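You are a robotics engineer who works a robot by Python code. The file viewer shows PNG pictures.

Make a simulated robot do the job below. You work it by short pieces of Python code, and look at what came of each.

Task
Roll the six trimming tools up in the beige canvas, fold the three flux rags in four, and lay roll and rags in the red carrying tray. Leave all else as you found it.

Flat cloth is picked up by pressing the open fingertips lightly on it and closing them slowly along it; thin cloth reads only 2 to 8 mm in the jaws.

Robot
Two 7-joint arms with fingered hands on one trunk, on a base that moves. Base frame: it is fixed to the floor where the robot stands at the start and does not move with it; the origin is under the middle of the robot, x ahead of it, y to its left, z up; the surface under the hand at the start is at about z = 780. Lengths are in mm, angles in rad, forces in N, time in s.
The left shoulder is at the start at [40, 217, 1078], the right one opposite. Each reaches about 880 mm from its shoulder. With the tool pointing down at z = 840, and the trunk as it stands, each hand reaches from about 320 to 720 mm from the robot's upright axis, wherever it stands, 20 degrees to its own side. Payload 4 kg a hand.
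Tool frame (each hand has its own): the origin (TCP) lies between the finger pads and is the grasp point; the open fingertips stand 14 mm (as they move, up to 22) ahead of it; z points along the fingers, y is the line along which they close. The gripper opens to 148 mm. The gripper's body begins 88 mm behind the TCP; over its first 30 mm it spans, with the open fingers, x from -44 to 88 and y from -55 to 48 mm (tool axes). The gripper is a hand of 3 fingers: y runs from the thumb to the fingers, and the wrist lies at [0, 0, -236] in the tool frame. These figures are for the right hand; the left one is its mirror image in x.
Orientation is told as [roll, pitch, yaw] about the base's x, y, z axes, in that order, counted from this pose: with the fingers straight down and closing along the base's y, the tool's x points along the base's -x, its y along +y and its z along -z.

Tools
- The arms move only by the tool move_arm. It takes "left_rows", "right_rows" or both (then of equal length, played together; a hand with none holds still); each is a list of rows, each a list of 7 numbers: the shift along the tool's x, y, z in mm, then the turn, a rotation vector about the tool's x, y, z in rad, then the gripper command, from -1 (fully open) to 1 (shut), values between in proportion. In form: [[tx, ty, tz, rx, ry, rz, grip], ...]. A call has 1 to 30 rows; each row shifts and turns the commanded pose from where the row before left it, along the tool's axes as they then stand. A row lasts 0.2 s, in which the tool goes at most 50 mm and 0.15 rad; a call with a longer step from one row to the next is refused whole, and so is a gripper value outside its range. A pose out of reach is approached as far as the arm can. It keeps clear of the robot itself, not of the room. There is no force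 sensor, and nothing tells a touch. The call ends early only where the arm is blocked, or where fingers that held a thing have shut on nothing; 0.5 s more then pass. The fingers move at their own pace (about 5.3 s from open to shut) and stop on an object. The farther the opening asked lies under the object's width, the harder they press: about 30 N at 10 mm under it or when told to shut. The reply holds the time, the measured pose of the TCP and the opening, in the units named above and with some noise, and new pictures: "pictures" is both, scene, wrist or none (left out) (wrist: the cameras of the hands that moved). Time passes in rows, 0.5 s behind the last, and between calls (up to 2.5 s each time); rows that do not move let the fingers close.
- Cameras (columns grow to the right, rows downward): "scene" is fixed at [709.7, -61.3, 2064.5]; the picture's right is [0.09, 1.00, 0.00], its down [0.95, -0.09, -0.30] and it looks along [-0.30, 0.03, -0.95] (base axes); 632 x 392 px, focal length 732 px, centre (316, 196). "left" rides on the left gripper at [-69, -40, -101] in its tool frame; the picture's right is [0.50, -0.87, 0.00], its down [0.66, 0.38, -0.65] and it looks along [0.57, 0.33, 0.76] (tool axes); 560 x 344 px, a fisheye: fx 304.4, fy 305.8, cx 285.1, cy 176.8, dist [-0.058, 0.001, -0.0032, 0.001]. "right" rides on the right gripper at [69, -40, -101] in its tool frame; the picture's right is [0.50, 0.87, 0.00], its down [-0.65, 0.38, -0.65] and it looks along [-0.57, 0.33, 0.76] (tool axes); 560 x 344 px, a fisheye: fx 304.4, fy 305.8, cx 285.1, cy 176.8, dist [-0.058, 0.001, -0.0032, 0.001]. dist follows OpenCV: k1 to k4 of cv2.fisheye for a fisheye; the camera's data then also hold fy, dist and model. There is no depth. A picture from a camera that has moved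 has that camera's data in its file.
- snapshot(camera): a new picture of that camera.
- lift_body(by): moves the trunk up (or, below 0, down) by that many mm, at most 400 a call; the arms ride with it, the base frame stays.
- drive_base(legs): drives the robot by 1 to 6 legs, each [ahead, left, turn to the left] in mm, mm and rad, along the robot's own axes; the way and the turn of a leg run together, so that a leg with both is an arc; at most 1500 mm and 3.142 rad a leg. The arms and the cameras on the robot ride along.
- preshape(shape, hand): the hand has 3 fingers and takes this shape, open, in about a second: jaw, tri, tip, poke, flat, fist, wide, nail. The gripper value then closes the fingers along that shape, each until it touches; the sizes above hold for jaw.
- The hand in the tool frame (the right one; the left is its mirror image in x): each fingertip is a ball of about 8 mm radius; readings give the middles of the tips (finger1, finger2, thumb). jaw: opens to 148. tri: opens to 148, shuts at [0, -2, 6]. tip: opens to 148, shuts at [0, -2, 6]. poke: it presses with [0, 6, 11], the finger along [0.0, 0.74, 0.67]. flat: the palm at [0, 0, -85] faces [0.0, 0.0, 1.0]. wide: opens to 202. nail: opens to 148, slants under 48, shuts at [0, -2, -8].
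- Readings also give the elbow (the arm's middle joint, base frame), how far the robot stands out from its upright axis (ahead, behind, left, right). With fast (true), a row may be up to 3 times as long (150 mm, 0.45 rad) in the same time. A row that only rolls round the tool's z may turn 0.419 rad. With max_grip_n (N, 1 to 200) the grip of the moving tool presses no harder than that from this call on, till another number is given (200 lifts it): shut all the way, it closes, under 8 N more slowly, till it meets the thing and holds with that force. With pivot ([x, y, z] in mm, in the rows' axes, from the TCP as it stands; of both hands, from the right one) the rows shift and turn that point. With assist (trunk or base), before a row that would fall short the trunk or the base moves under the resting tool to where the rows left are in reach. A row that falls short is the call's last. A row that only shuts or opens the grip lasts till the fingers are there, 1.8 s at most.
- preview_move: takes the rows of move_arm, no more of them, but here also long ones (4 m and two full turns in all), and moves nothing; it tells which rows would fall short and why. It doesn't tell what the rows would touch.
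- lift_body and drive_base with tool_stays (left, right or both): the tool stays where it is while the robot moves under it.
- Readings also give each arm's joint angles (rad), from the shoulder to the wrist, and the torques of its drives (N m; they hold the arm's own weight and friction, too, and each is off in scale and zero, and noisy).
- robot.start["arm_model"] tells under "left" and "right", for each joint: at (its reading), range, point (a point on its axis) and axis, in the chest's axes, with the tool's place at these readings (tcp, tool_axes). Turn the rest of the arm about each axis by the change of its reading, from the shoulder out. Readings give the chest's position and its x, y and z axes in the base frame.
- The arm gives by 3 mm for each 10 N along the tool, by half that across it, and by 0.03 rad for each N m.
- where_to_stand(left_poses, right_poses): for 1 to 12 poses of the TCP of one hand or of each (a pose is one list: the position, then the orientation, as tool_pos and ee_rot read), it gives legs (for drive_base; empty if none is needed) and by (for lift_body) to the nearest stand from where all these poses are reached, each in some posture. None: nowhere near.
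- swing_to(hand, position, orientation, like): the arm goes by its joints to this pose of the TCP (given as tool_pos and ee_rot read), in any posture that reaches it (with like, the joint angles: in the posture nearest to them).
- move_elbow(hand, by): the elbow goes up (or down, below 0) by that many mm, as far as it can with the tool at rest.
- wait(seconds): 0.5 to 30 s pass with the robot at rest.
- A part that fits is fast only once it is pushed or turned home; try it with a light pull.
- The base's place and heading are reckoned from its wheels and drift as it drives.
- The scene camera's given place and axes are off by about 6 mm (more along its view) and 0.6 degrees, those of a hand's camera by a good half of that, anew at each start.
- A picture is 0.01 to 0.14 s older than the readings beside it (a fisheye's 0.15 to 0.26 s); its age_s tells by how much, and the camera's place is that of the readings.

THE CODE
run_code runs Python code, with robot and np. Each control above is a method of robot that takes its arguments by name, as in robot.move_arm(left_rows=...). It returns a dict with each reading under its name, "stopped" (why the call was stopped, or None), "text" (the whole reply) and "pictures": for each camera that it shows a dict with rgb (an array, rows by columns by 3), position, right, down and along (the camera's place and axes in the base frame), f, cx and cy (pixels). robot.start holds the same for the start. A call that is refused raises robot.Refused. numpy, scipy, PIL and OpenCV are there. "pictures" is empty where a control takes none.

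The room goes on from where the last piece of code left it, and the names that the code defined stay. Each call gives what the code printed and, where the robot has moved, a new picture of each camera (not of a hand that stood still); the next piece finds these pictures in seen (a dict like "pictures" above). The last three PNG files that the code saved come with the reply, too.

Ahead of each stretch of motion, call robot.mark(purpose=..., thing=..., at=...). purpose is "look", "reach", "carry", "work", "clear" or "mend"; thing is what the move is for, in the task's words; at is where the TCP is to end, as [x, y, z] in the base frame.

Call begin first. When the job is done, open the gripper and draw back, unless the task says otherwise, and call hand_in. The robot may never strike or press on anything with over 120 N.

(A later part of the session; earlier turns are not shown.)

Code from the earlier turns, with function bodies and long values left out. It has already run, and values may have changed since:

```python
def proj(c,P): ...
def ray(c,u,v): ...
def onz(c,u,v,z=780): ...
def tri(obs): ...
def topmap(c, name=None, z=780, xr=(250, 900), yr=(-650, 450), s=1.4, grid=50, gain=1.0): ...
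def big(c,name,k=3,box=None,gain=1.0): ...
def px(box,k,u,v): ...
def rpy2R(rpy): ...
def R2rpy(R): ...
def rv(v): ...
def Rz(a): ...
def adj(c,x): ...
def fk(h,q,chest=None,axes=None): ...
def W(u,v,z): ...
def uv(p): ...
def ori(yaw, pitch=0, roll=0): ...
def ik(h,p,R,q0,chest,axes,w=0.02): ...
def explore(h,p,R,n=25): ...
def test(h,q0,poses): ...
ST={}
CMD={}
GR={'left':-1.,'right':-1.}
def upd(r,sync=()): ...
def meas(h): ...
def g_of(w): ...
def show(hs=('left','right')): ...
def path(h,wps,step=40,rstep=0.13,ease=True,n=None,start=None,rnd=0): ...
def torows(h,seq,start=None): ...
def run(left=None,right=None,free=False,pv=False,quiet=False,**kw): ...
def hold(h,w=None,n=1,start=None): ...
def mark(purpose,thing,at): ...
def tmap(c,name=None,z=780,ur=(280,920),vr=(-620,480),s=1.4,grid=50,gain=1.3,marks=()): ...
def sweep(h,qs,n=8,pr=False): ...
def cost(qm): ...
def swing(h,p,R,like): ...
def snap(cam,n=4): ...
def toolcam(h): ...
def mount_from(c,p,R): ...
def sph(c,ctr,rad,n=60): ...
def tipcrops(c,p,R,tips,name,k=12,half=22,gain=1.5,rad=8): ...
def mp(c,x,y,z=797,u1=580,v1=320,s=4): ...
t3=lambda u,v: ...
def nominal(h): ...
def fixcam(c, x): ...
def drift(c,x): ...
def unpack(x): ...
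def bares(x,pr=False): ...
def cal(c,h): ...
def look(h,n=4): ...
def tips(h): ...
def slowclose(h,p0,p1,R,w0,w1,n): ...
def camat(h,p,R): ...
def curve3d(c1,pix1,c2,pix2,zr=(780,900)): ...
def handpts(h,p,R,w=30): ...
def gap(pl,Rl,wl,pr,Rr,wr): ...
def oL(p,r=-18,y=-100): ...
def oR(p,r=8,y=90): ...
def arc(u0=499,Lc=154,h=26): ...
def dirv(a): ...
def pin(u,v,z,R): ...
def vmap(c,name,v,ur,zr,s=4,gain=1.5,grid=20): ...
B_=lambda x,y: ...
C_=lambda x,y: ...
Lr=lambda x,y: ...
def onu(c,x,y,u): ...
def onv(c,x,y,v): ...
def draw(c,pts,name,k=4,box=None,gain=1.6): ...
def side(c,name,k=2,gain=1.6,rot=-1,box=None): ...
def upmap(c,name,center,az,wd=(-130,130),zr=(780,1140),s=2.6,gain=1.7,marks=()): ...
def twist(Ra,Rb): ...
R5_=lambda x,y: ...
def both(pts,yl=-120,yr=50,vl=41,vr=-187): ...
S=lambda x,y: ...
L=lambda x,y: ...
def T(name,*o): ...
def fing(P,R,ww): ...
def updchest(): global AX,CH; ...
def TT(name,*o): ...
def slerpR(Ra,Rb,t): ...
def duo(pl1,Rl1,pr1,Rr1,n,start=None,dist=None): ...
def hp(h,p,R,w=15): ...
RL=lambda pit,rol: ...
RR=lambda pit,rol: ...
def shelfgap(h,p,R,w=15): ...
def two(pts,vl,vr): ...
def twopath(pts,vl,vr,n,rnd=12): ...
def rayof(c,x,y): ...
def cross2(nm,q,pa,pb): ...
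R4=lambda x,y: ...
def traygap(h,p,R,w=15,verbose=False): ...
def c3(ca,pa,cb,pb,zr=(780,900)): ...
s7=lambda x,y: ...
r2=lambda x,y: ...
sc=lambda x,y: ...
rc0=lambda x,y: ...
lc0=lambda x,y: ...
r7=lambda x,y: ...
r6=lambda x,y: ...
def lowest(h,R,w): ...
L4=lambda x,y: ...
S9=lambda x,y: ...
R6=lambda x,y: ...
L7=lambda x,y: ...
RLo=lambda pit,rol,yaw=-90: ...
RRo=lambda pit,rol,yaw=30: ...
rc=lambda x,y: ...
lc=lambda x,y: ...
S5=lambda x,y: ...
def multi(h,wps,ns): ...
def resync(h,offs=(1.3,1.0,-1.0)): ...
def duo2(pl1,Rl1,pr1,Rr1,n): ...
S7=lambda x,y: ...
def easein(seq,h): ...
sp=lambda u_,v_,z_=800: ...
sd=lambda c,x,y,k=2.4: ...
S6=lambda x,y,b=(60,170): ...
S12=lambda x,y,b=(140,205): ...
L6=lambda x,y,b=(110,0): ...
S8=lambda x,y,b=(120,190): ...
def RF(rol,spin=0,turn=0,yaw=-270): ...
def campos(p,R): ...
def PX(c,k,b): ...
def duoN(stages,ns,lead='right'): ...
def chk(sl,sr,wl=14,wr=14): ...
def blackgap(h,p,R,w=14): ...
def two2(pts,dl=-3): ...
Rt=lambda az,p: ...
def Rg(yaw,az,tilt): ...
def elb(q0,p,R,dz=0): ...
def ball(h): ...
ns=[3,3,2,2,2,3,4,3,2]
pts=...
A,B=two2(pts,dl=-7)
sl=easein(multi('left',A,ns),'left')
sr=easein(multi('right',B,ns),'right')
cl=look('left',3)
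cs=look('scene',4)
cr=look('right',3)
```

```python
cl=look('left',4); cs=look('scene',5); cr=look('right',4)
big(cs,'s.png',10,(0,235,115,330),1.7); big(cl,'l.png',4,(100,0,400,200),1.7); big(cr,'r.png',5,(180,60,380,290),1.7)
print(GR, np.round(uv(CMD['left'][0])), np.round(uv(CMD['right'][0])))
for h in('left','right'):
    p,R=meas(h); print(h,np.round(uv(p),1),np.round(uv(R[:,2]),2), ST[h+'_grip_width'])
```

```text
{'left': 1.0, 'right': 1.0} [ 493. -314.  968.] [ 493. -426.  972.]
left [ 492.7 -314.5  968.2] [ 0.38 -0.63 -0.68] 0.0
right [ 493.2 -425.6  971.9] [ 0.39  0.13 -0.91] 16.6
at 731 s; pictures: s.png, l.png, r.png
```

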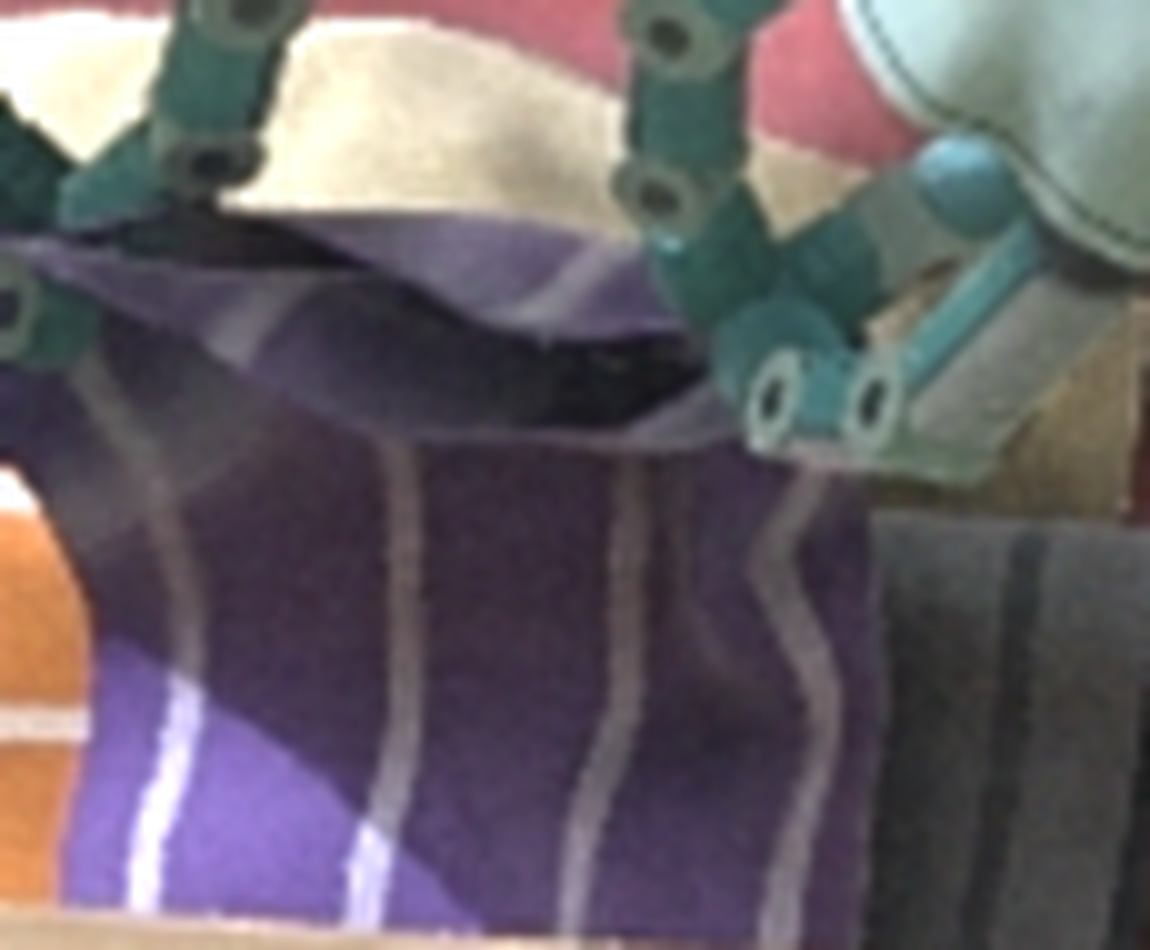

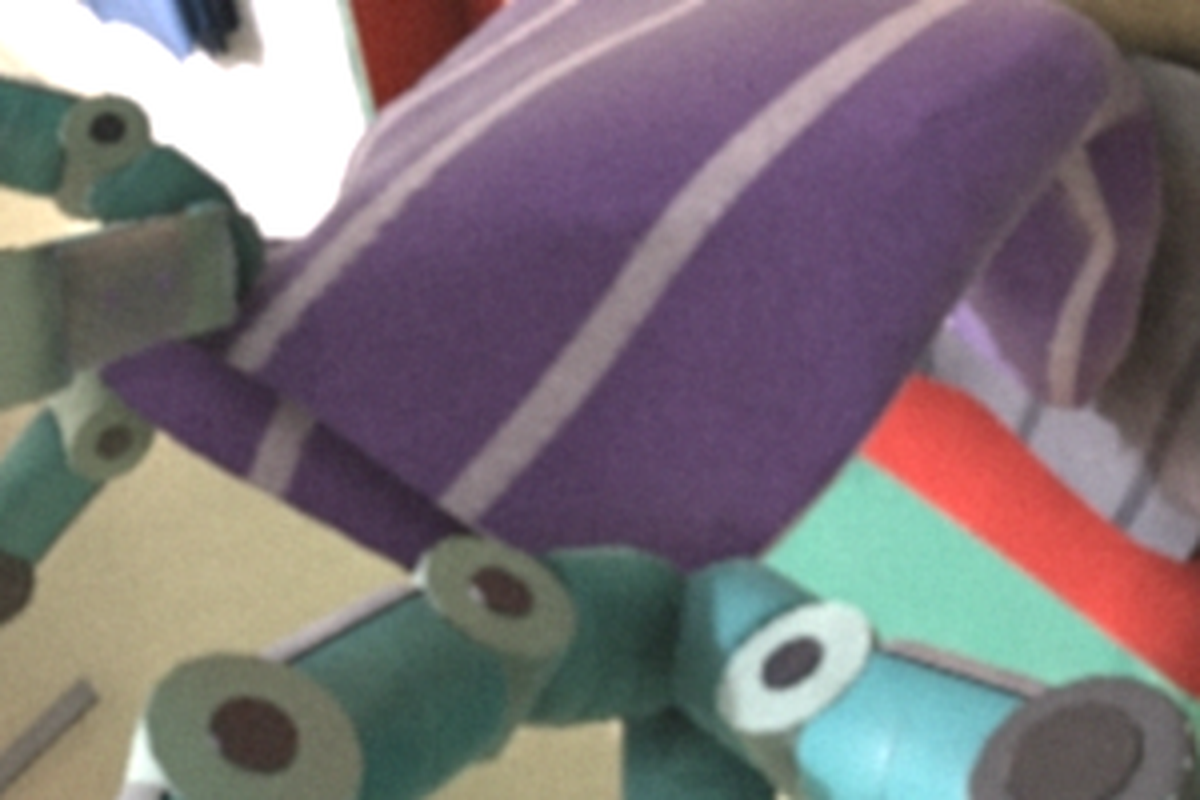

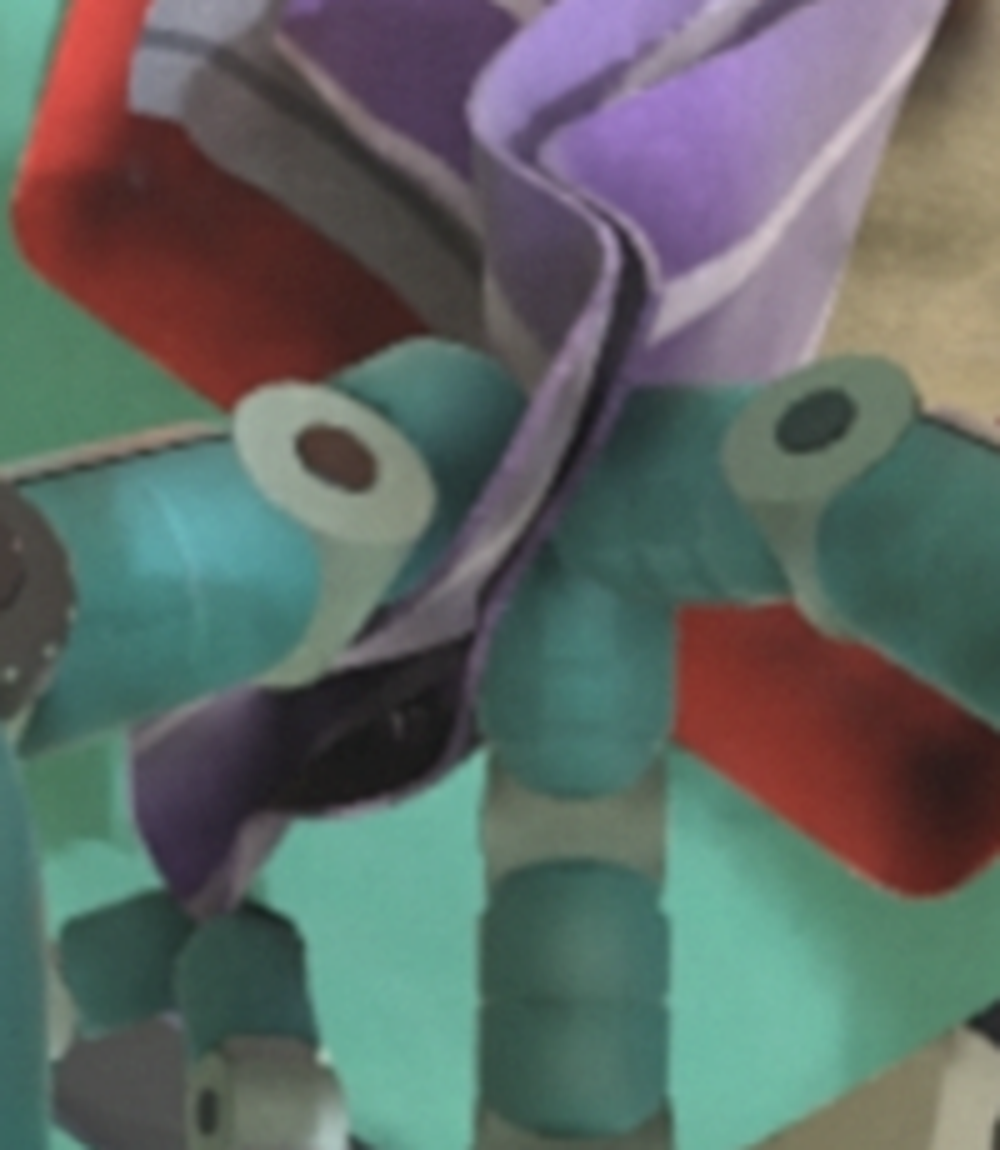

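```python
tmap(cr,'r.png',z=808,ur=(430,680),vr=(-520,-250),s=3.3,grid=25,gain=1.4)
tmap(cs,'s.png',z=812,ur=(400,600),vr=(-520,-250),s=3.3,grid=25,gain=1.5)
L4=PX(cl,4,(100,0)); R4=PX(cr,5,(180,60)); S4=PX(cs,10,(0,235))
TT('s4 far end',L4(1065,403),rc(472,135))
TT('fold tip',R4(210,915),L4(690,572))
TT('far top edge s3',R4(135,740),S4(635,440))
print(np.round(uv(ball('left'))),np.round(uv(ball('right'))))
big(cr,'l.png',5,(190,0,400,120),1.4)
```

```text
s4 far end [ 603.4 -346.8  807.9] [0.2 0.2]
fold tip [ 498.6 -325.   961.8] [4.1 4.1]
far top edge s3 [ 517.9 -336.2  958.9] [5.1 5.1]
[ 495. -318.  964.] [ 496. -425.  966.]
at 731 s; pictures: r.png, s.png, l.png
```

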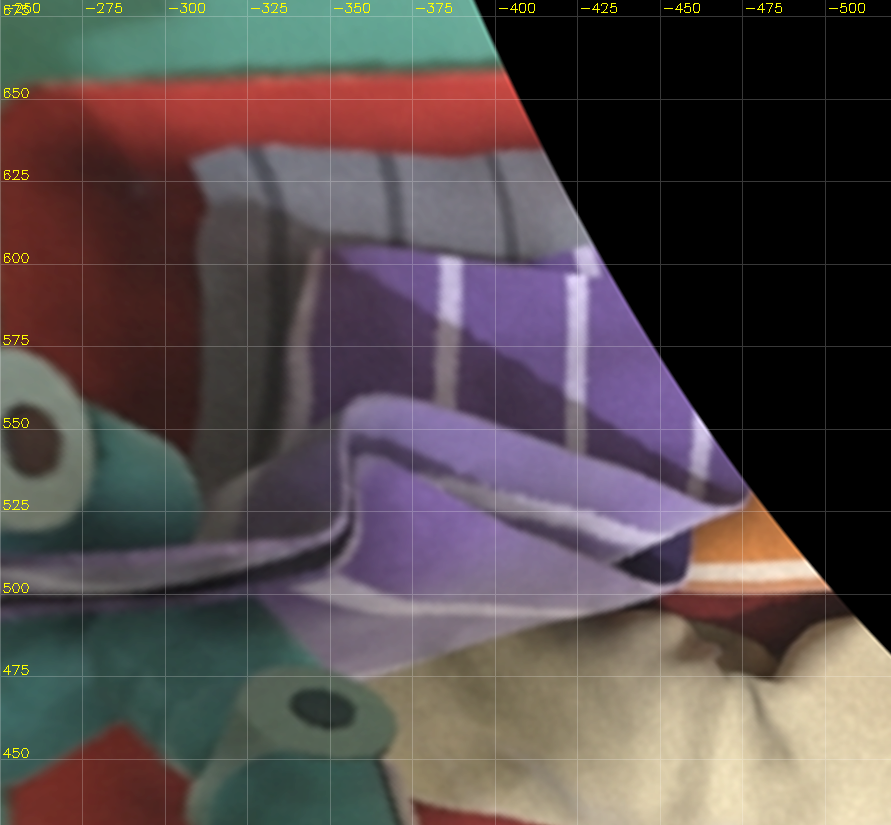

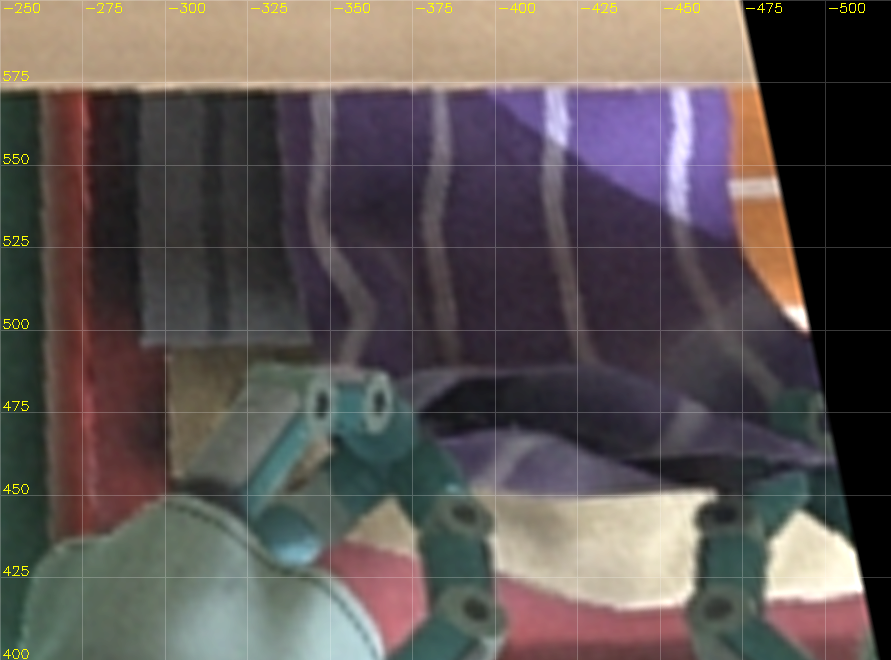

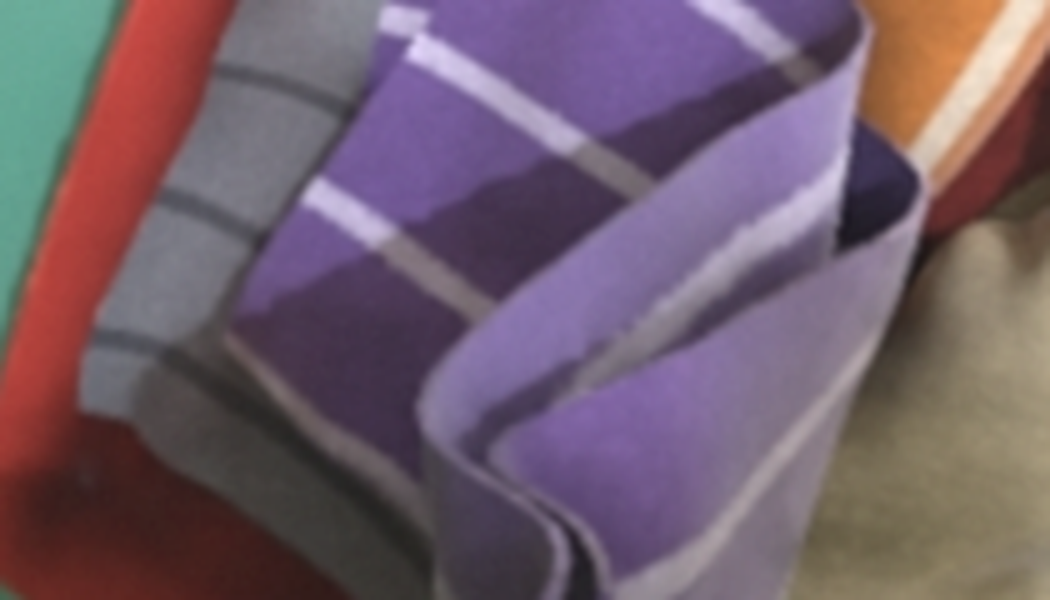

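```python
Lw=[(W(460,-328,942),RL(14,-41)),(W(432,-338,912),RL(6,-39))]
Rw=[(W(460,-438,941),RR(14,8)),(W(430,-448,906),RR(6,8))]
sl=easein(multi('left',Lw,[4,4]),'left'); sr=easein(multi('right',Rw,[4,4]),'right')
chk(sl,sr,2,17)
mark('work','purple flux rag',Rw[-1][0])
r=run(left=sl,right=sr,max_grip_n=20)
cl=look('left',3); cs=look('scene',4); cr=look('right',3)
big(cs,'s.png',6,(0,180,180,340),1.5); big(cl,'l.png',2,None,1.5); big(cr,'r.png',2,None,1.5)
```

```text
dist [106, 106, 106, 106, 105, 105, 105, 106, 106]
gap 44.2 shelf 150 144 tray 76 69 low 893 888
left 9 max step 11.0 0.037
right 9 max step 11.8 0.039
every row is in reach

left uvz [ 431.9 -337.8  912.1] meas-cmd [-0.1  0.2  0.1] drot [-0.    -0.001  0.   ] w 0.0 q [ 1.68  0.32 -1.64  1.98  1.69 -0.97  0.99] elbow [ 395.   90. 1115.]
right uvz [ 430.7 -446.3  906.5] meas-cmd [0.7 1.7 0.5] drot [-0.001  0.004 -0.001] w 16.6 q [ 2.19  0.9  -2.18  2.13 -1.71  1.33  0.72] elbow [ 248. -701. 1209.]
t 734.4 stopped None chest [   4. -214. 1079.]
at 734 s; pictures: scene, right, left, s.png, l.png, r.png
```

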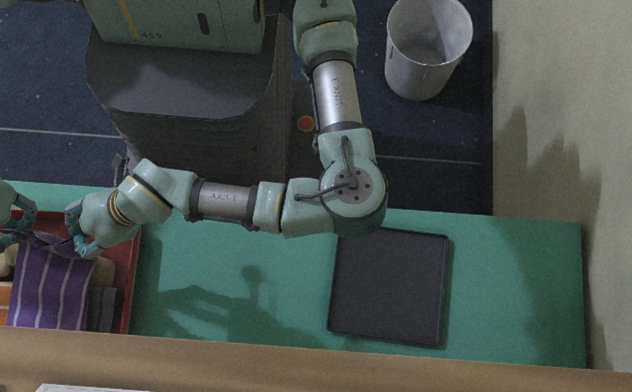

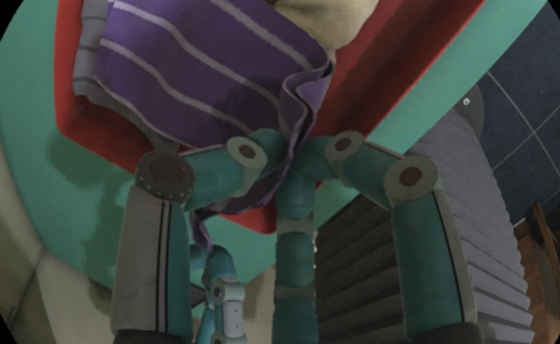

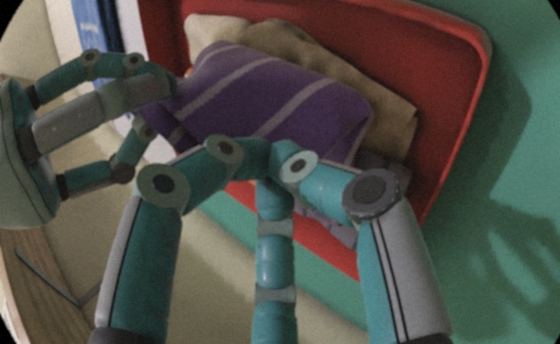

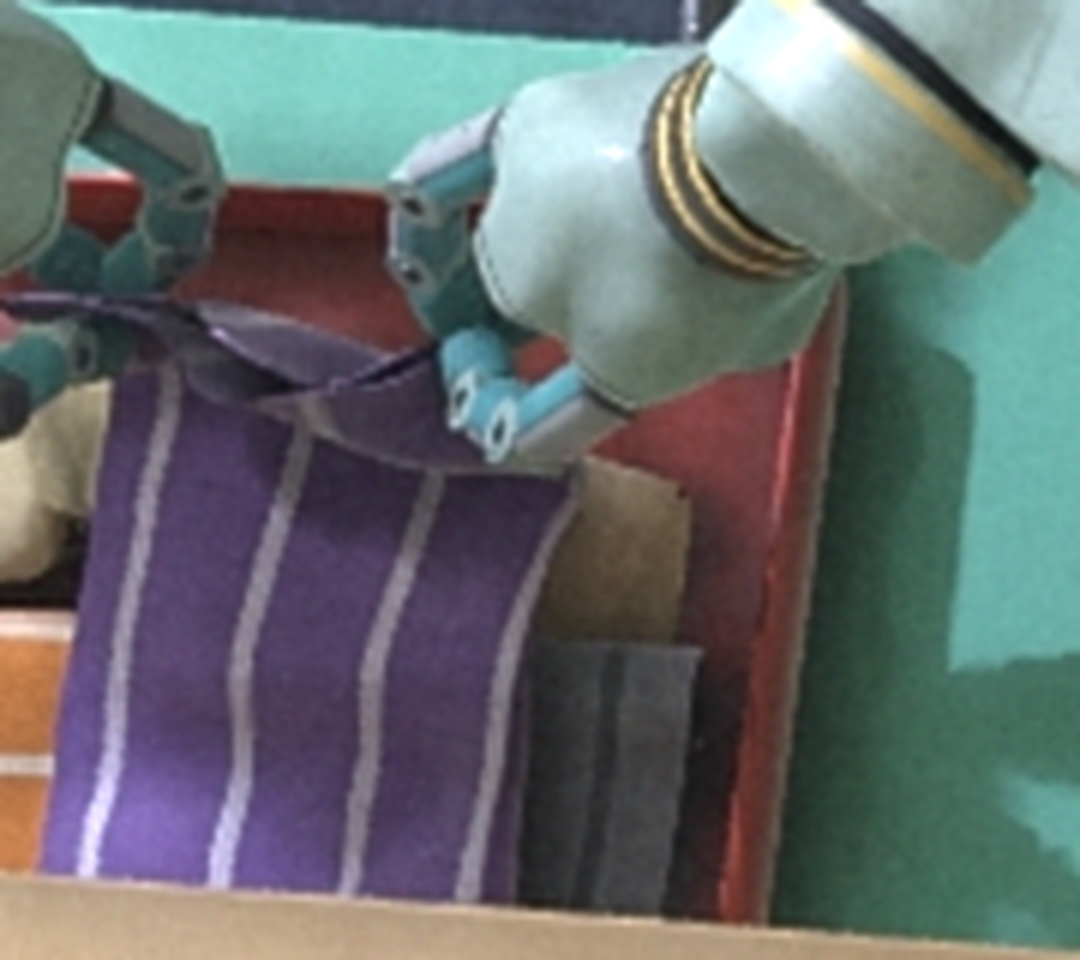

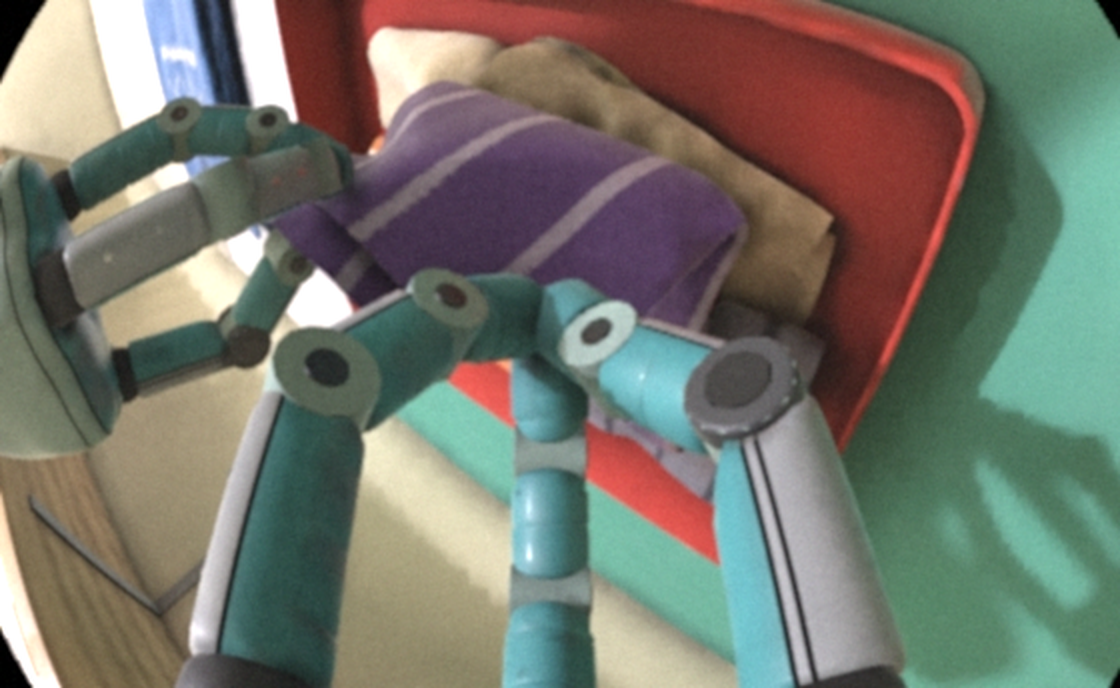

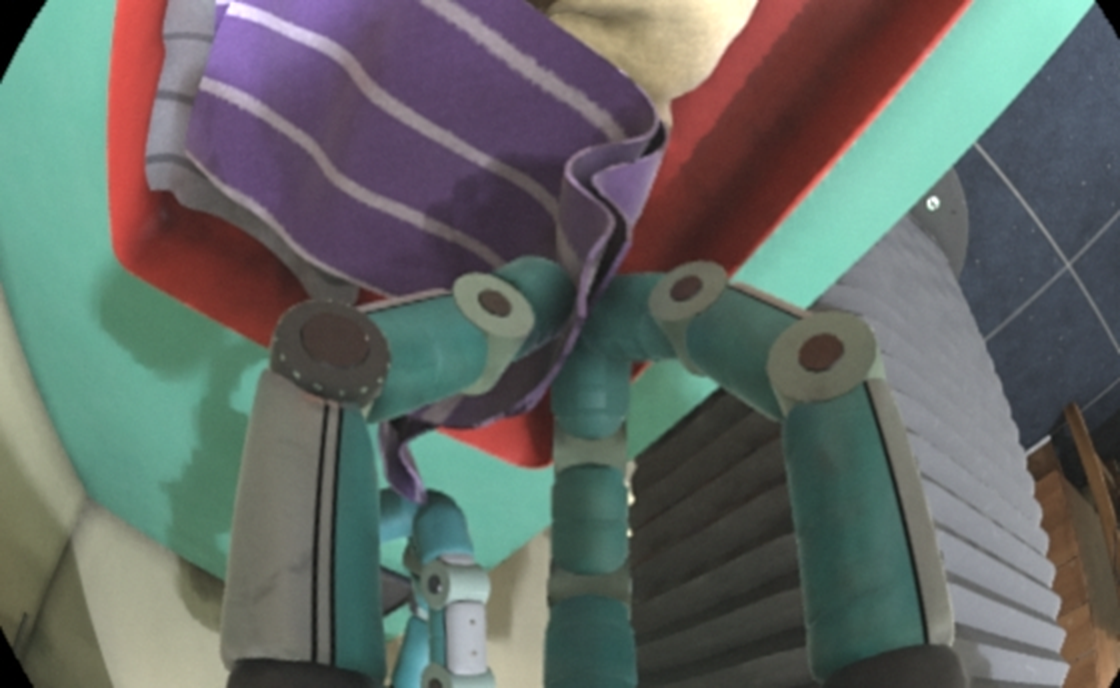

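```python
tmap(cr,'r.png',z=810,ur=(400,660),vr=(-520,-250),s=3.3,grid=25,gain=1.4)
tmap(cs,'s.png',z=818,ur=(400,600),vr=(-520,-250),s=3.3,grid=25,gain=1.5)
S5_=PX(cs,6,(0,180))
TT('left kink',S5_(578,482),lc(745,222))
TT('right bend',S5_(112,378),rc(658,118))
TT('s4 far end',rc(186,155),L4(1065,403))
TT('s3 far end',rc(202,83),(R4(0,0)[0],*r2(505,77)))
TT('s2 far end',rc(220,8),(R4(0,0)[0],*r2(546,20)))
```

```text
left kink [ 450.6 -335.9  816.1] [1. 1.]
right bend [ 432.7 -468.   833.2] [1.3 1.3]
s4 far end [ 602.4 -346.2  809.9] [0.9 0.9]
s3 far end [ 600.1 -387.   810.1] [0.1 0.1]
s2 far end [ 591.8 -428.4  819.7] [0.9 0.9]
at 734 s; pictures: r.png, s.png
```

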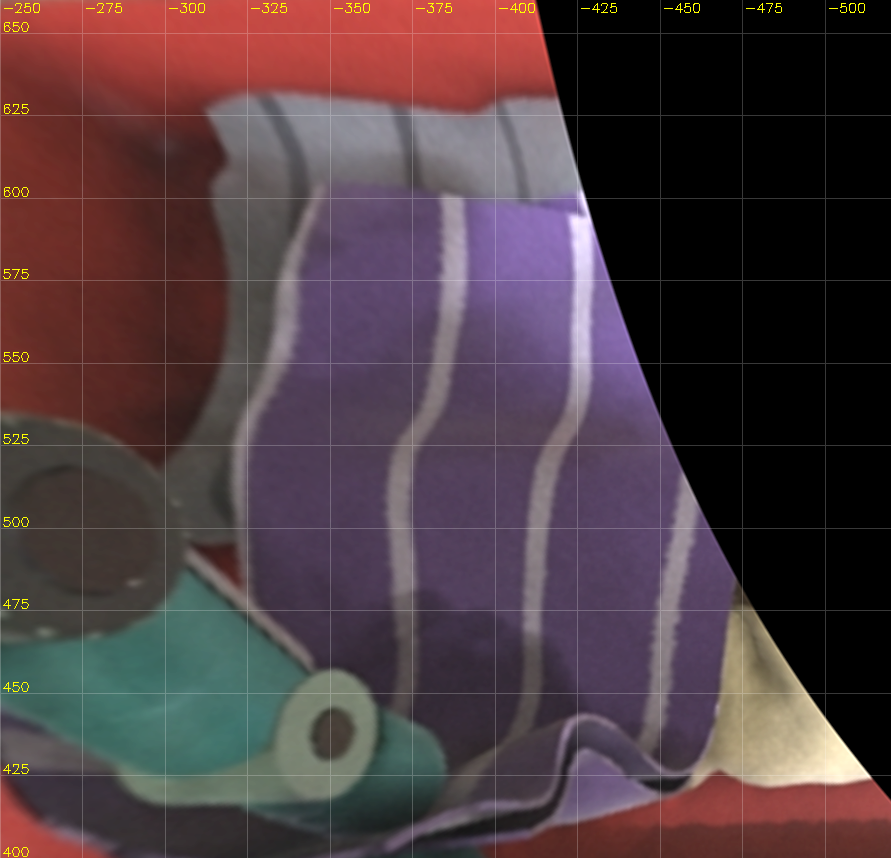

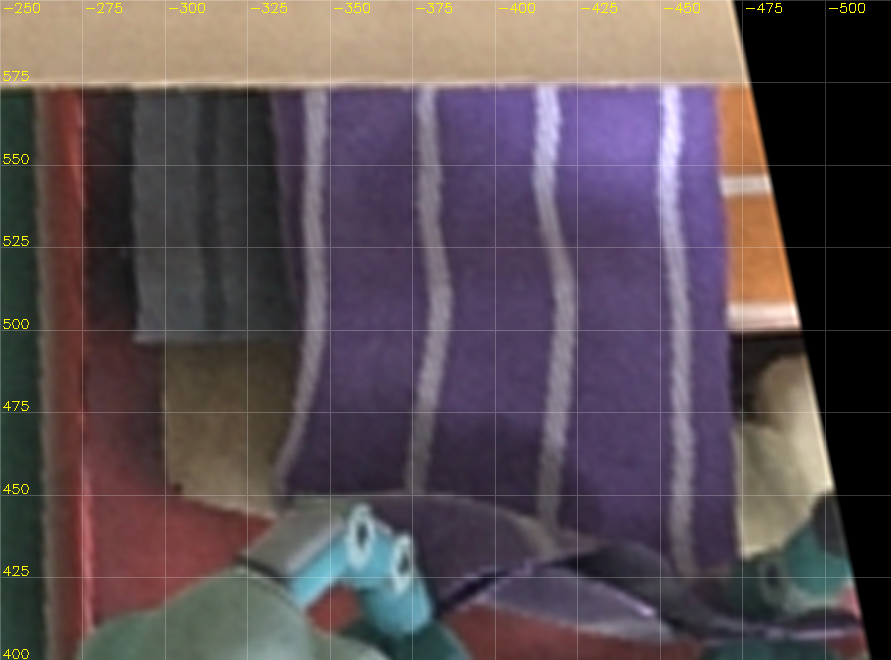

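```python
Lw=[(W(455,-338,927),RL(4,-39)),(W(495,-338,928),RL(2,-38)),(W(533,-338,913),RL(0,-38)),(W(562,-338,887),RL(-3,-37)),(W(575,-338,862),RL(-6,-36))]
Rw=[(W(449,-448,922),RR(6,8)),(W(485,-448,924),RR(6,9)),(W(520,-448,909),RR(6,10)),(W(545,-448,885),RR(3,10)),(W(556,-448,862),RR(-2,10))]
ns=[2,3,3,3,3]
sl=easein(multi('left',Lw,ns),'left'); sr=easein(multi('right',Rw,ns),'right')
chk(sl,sr,2,17); print([shelfgap('right',*s[:2],17) for s in sr])
print(traygap('left',*Lw[-1],30),traygap('right',*Rw[-1],32))
```

```text
dist [106, 106, 106, 106, 106, 106, 106, 106, 106, 106, 106, 107, 107, 107, 107]
gap 46.4 shelf 42 30 tray 34 61 low 844 845
left 15 max step 13.6 0.018
right 15 max step 12.7 0.029
every row is in reach

[142, 135, 124, 113, 101, 89, 78, 68, 59, 49, 41, 35, 31, 30, 31]
(28, 837) (56, 844)
at 734 s; pictures: scene
```

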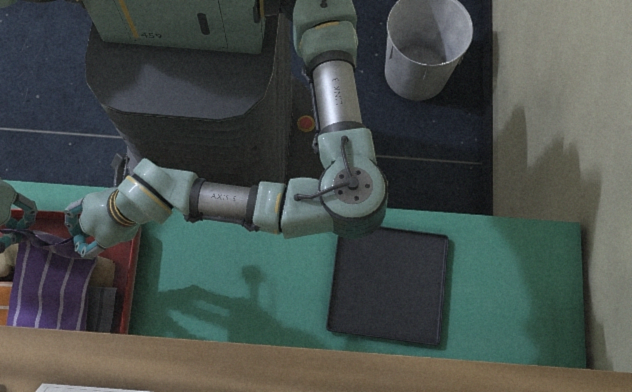

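```python
mark('work','purple flux rag',Rw[-1][0])
r=run(left=sl,right=sr,max_grip_n=20)
cl=look('left',3); cs=look('scene',4); cr=look('right',3)
big(cs,'s.png',6,(0,180,180,340),1.5); big(cl,'l.png',2,None,1.5); big(cr,'r.png',2,None,1.5)
```

```text
left uvz [ 574.9 -337.3  862.2] meas-cmd [-0.1  0.7  0.2] drot [-0.004 -0.003  0.   ] w 0.0 q [ 1.49  0.1  -1.49  1.04  2.34 -1.37  0.15] elbow [ 406.    9. 1052.]
right uvz [ 556.8 -446.4  862.8] meas-cmd [0.8 1.6 0.8] drot [-0.002 -0.002  0.001] w 16.6 q [ 1.92  0.65 -2.13  1.46 -1.49  1.42  0.21] elbow [ 331. -632. 1170.]
t 738.9 stopped None chest [   5. -214. 1079.]
at 739 s; pictures: scene, right, left, s.png, l.png, r.png
```

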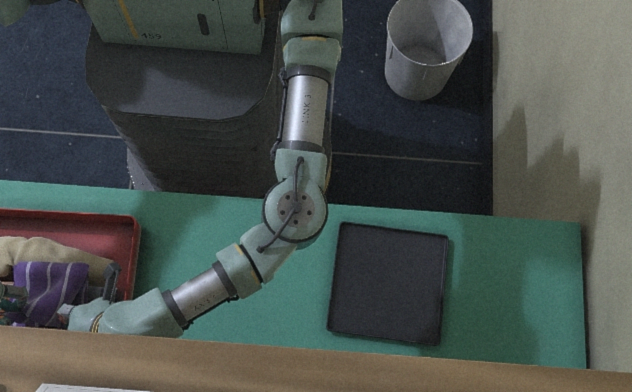

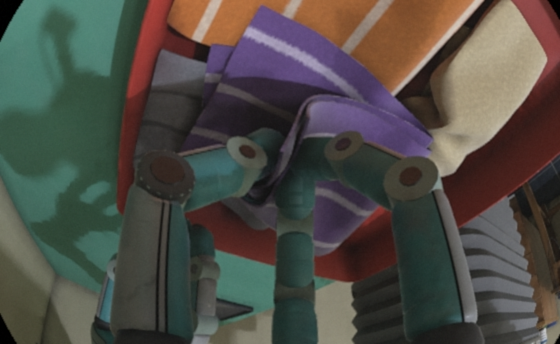

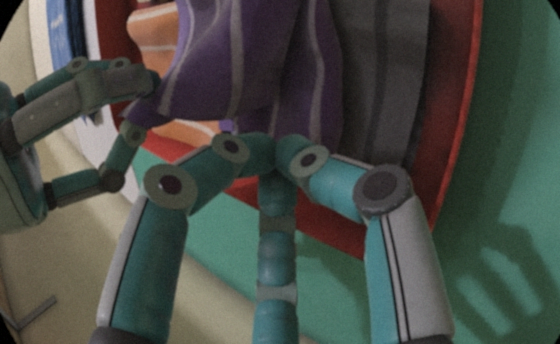

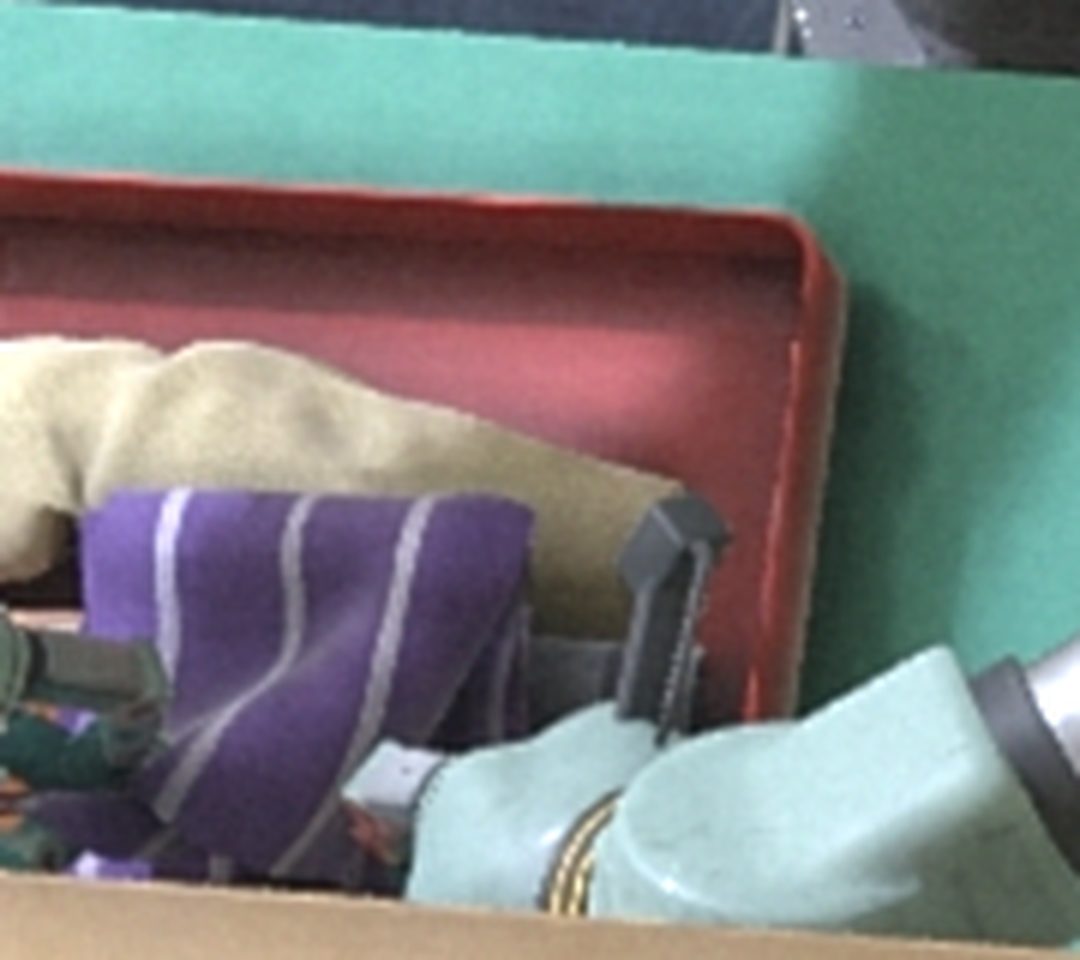

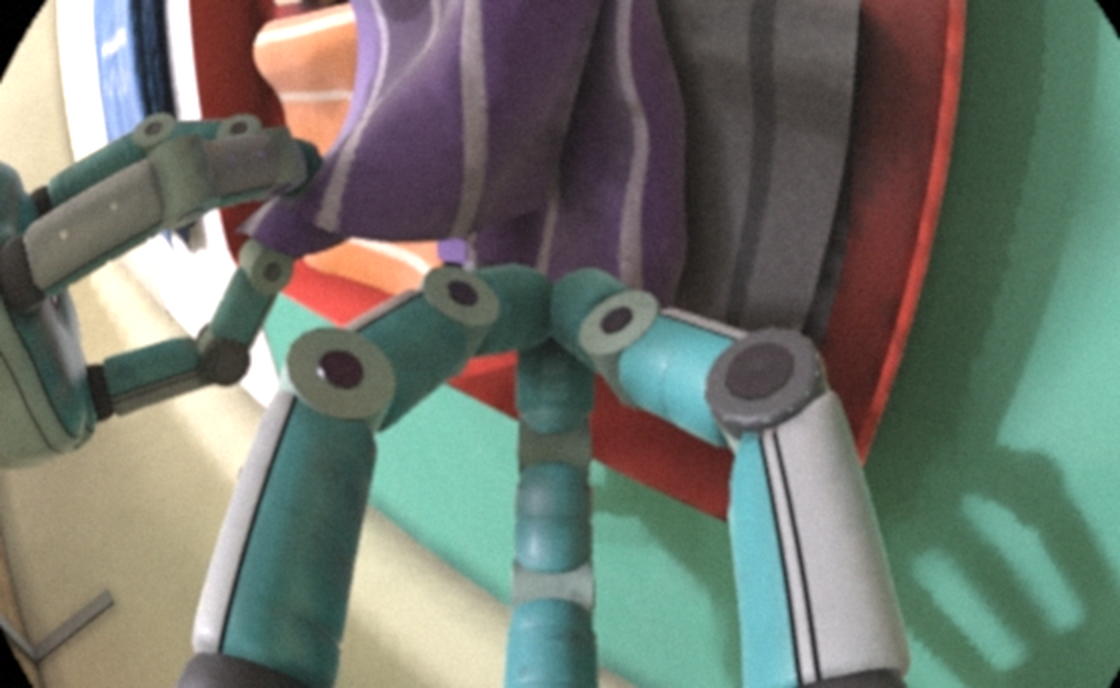

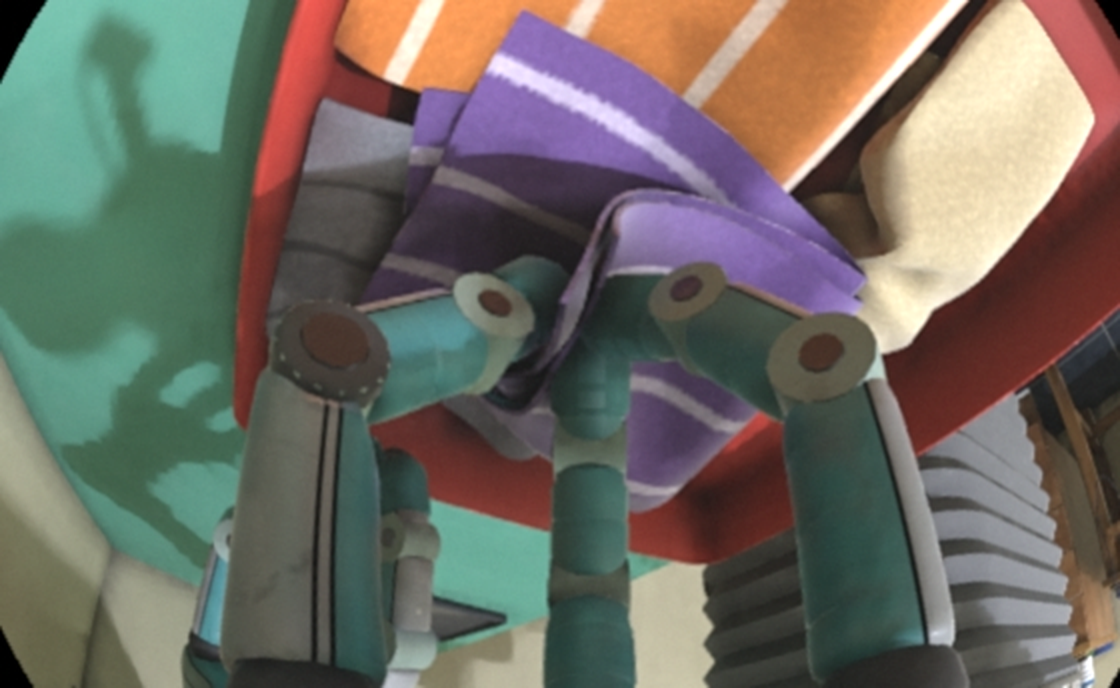

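```python
cl=look('left',6); cs=look('scene',6); cr=look('right',6)
big(cs,'s.png',12,(0,255,100,332),2.0); big(cl,'l.png',5,(115,0,360,160),2.3); big(cr,'r.png',6,(220,120,400,270),1.8)
```

```text
at 739 s; pictures: s.png, l.png, r.png
```

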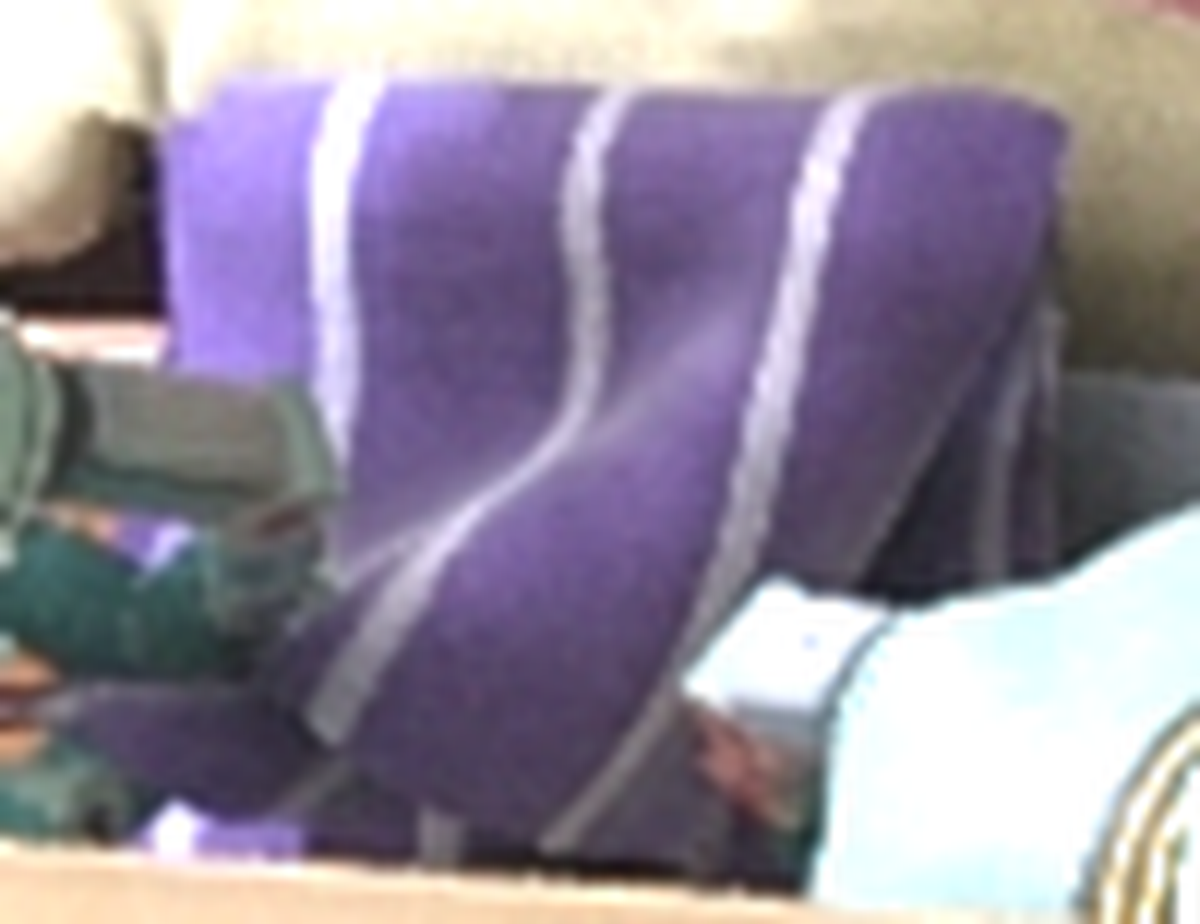

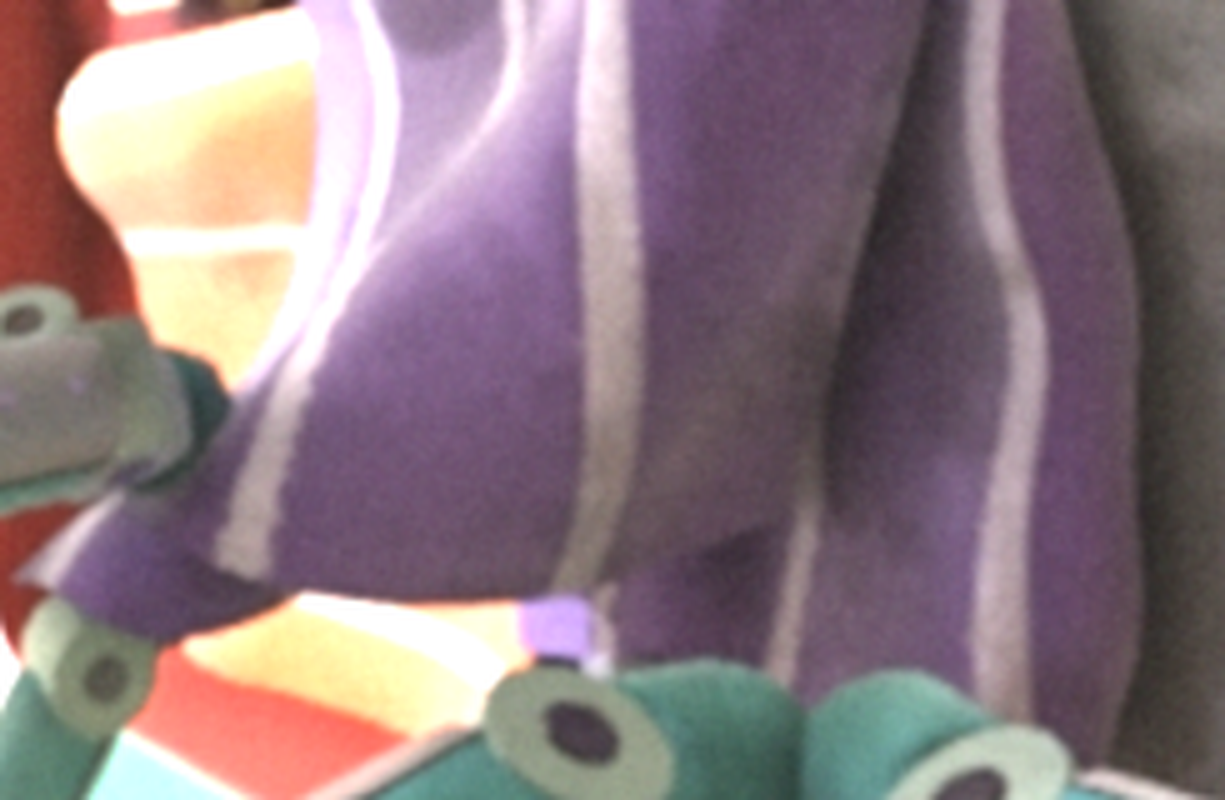

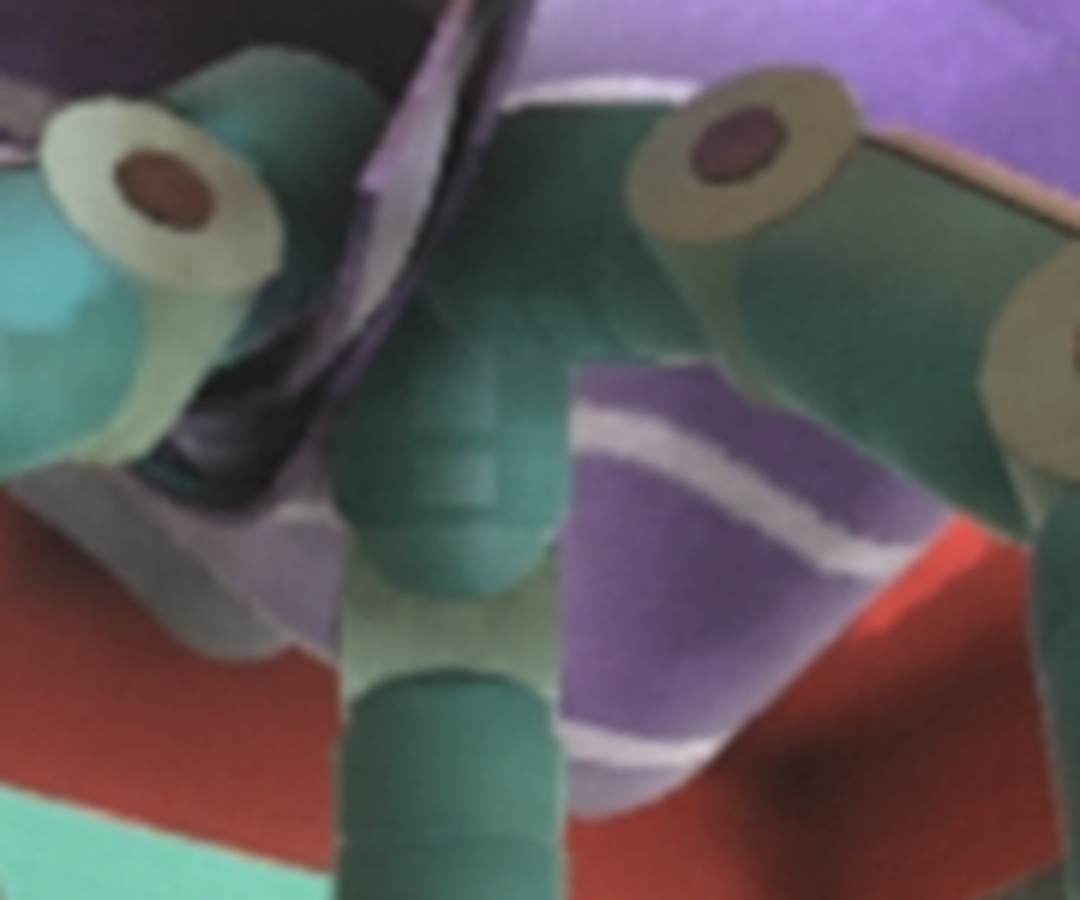

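```python
S6=PX(cs,12,(0,255)); L6=PX(cl,5,(115,0)); R6=PX(cr,6,(220,120))
TT('s2 end',S6(325,735),L6(243,572))
TT('s3 end',S6(555,848),L6(580,590),R6(275,512))
TT('s3 end',S6(555,848),L6(580,590))
TT('s2 kink',S6(580,420),L6(500,110))
TT('s3 mid',S6(730,570),L6(612,300))
TT('edge mid',S6(850,580),L6(860,250))
TT('edge up',S6(950,410),L6(925,20))
for z in(812,820,828,836): print(z,np.round(uv(onz(*L6(790,520),z))),np.round(uv(onz(*L6(825,420),z))),'low s3',np.round(uv(onz(*L6(800,540),z))),'low s4',np.round(uv(onz(*L6(1010,540),z))),'scene edge',np.round(uv(onz(*S6(700,850),z))))
TT('loop left',S6(1065,130),rc(650,505))
TT('loop s3',S6(860,92),R6(715,748)); TT('loop s2',S6(620,92),R6(915,555))
TT('bottom R corner',rc(523,12),S6(0,0)) 
for z in(808,815): print(np.round(uv(onz(*rc(523,12),z))),np.round(uv(onz(*rc(420,90),z))),np.round(uv(onz(*rc(865,280),z+15))))
```

```text
s2 end [ 563.7 -413.5  869.6] [1.7 1.7]
s3 end [ 562.5 -388.6  847. ] [ 9.9  9.5 17.9]
s3 end [ 572.6 -390.7  839. ] [1.6 1.6]
s2 kink [ 515.2 -398.   840.1] [3. 3.]
s3 mid [ 534.  -370.1  850.7] [1. 1.]
edge mid [ 531.4 -360.4  827.2] [2. 2.]
edge up [ 507.1 -349.7  831.5] [1.7 1.7]
812 [ 571. -380.  812.] [ 558. -375.  812.] low s3 [ 574. -378.  812.] low s4 [ 566. -349.  812.] scene edge [ 567. -381.  812.]
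820 [ 567. -373.  820.] [ 554. -368.  820.] low s3 [ 570. -372.  820.] low s4 [ 563. -344.  820.] scene edge [ 568. -379.  820.]
828 [ 563. -367.  828.] [ 551. -362.  828.] low s3 [ 566. -366.  828.] low s4 [ 559. -340.  828.] scene edge [ 569. -376.  828.]
836 [ 560. -361.  836.] [ 548. -356.  836.] low s3 [ 561. -359.  836.] low s4 [ 555. -335.  836.] scene edge [ 570. -373.  836.]
loop left [ 464.3 -340.3  836.6] [1.2 1.2]
loop s3 [ 465.4 -366.4  841.8] [2.5 2.5]
loop s2 [ 465.1 -404.4  831.9] [1.6 1.6]
bottom R corner [ 534.3 -487.8  873.7] [68.8 68.8]
[ 599. -481.  808.] [ 613. -449.  808.] [ 478. -474.  823.]
[ 599. -484.  815.] [ 612. -453.  815.] [ 485. -477.  830.]
at 739 s; pictures: none, as the robot has not moved
```

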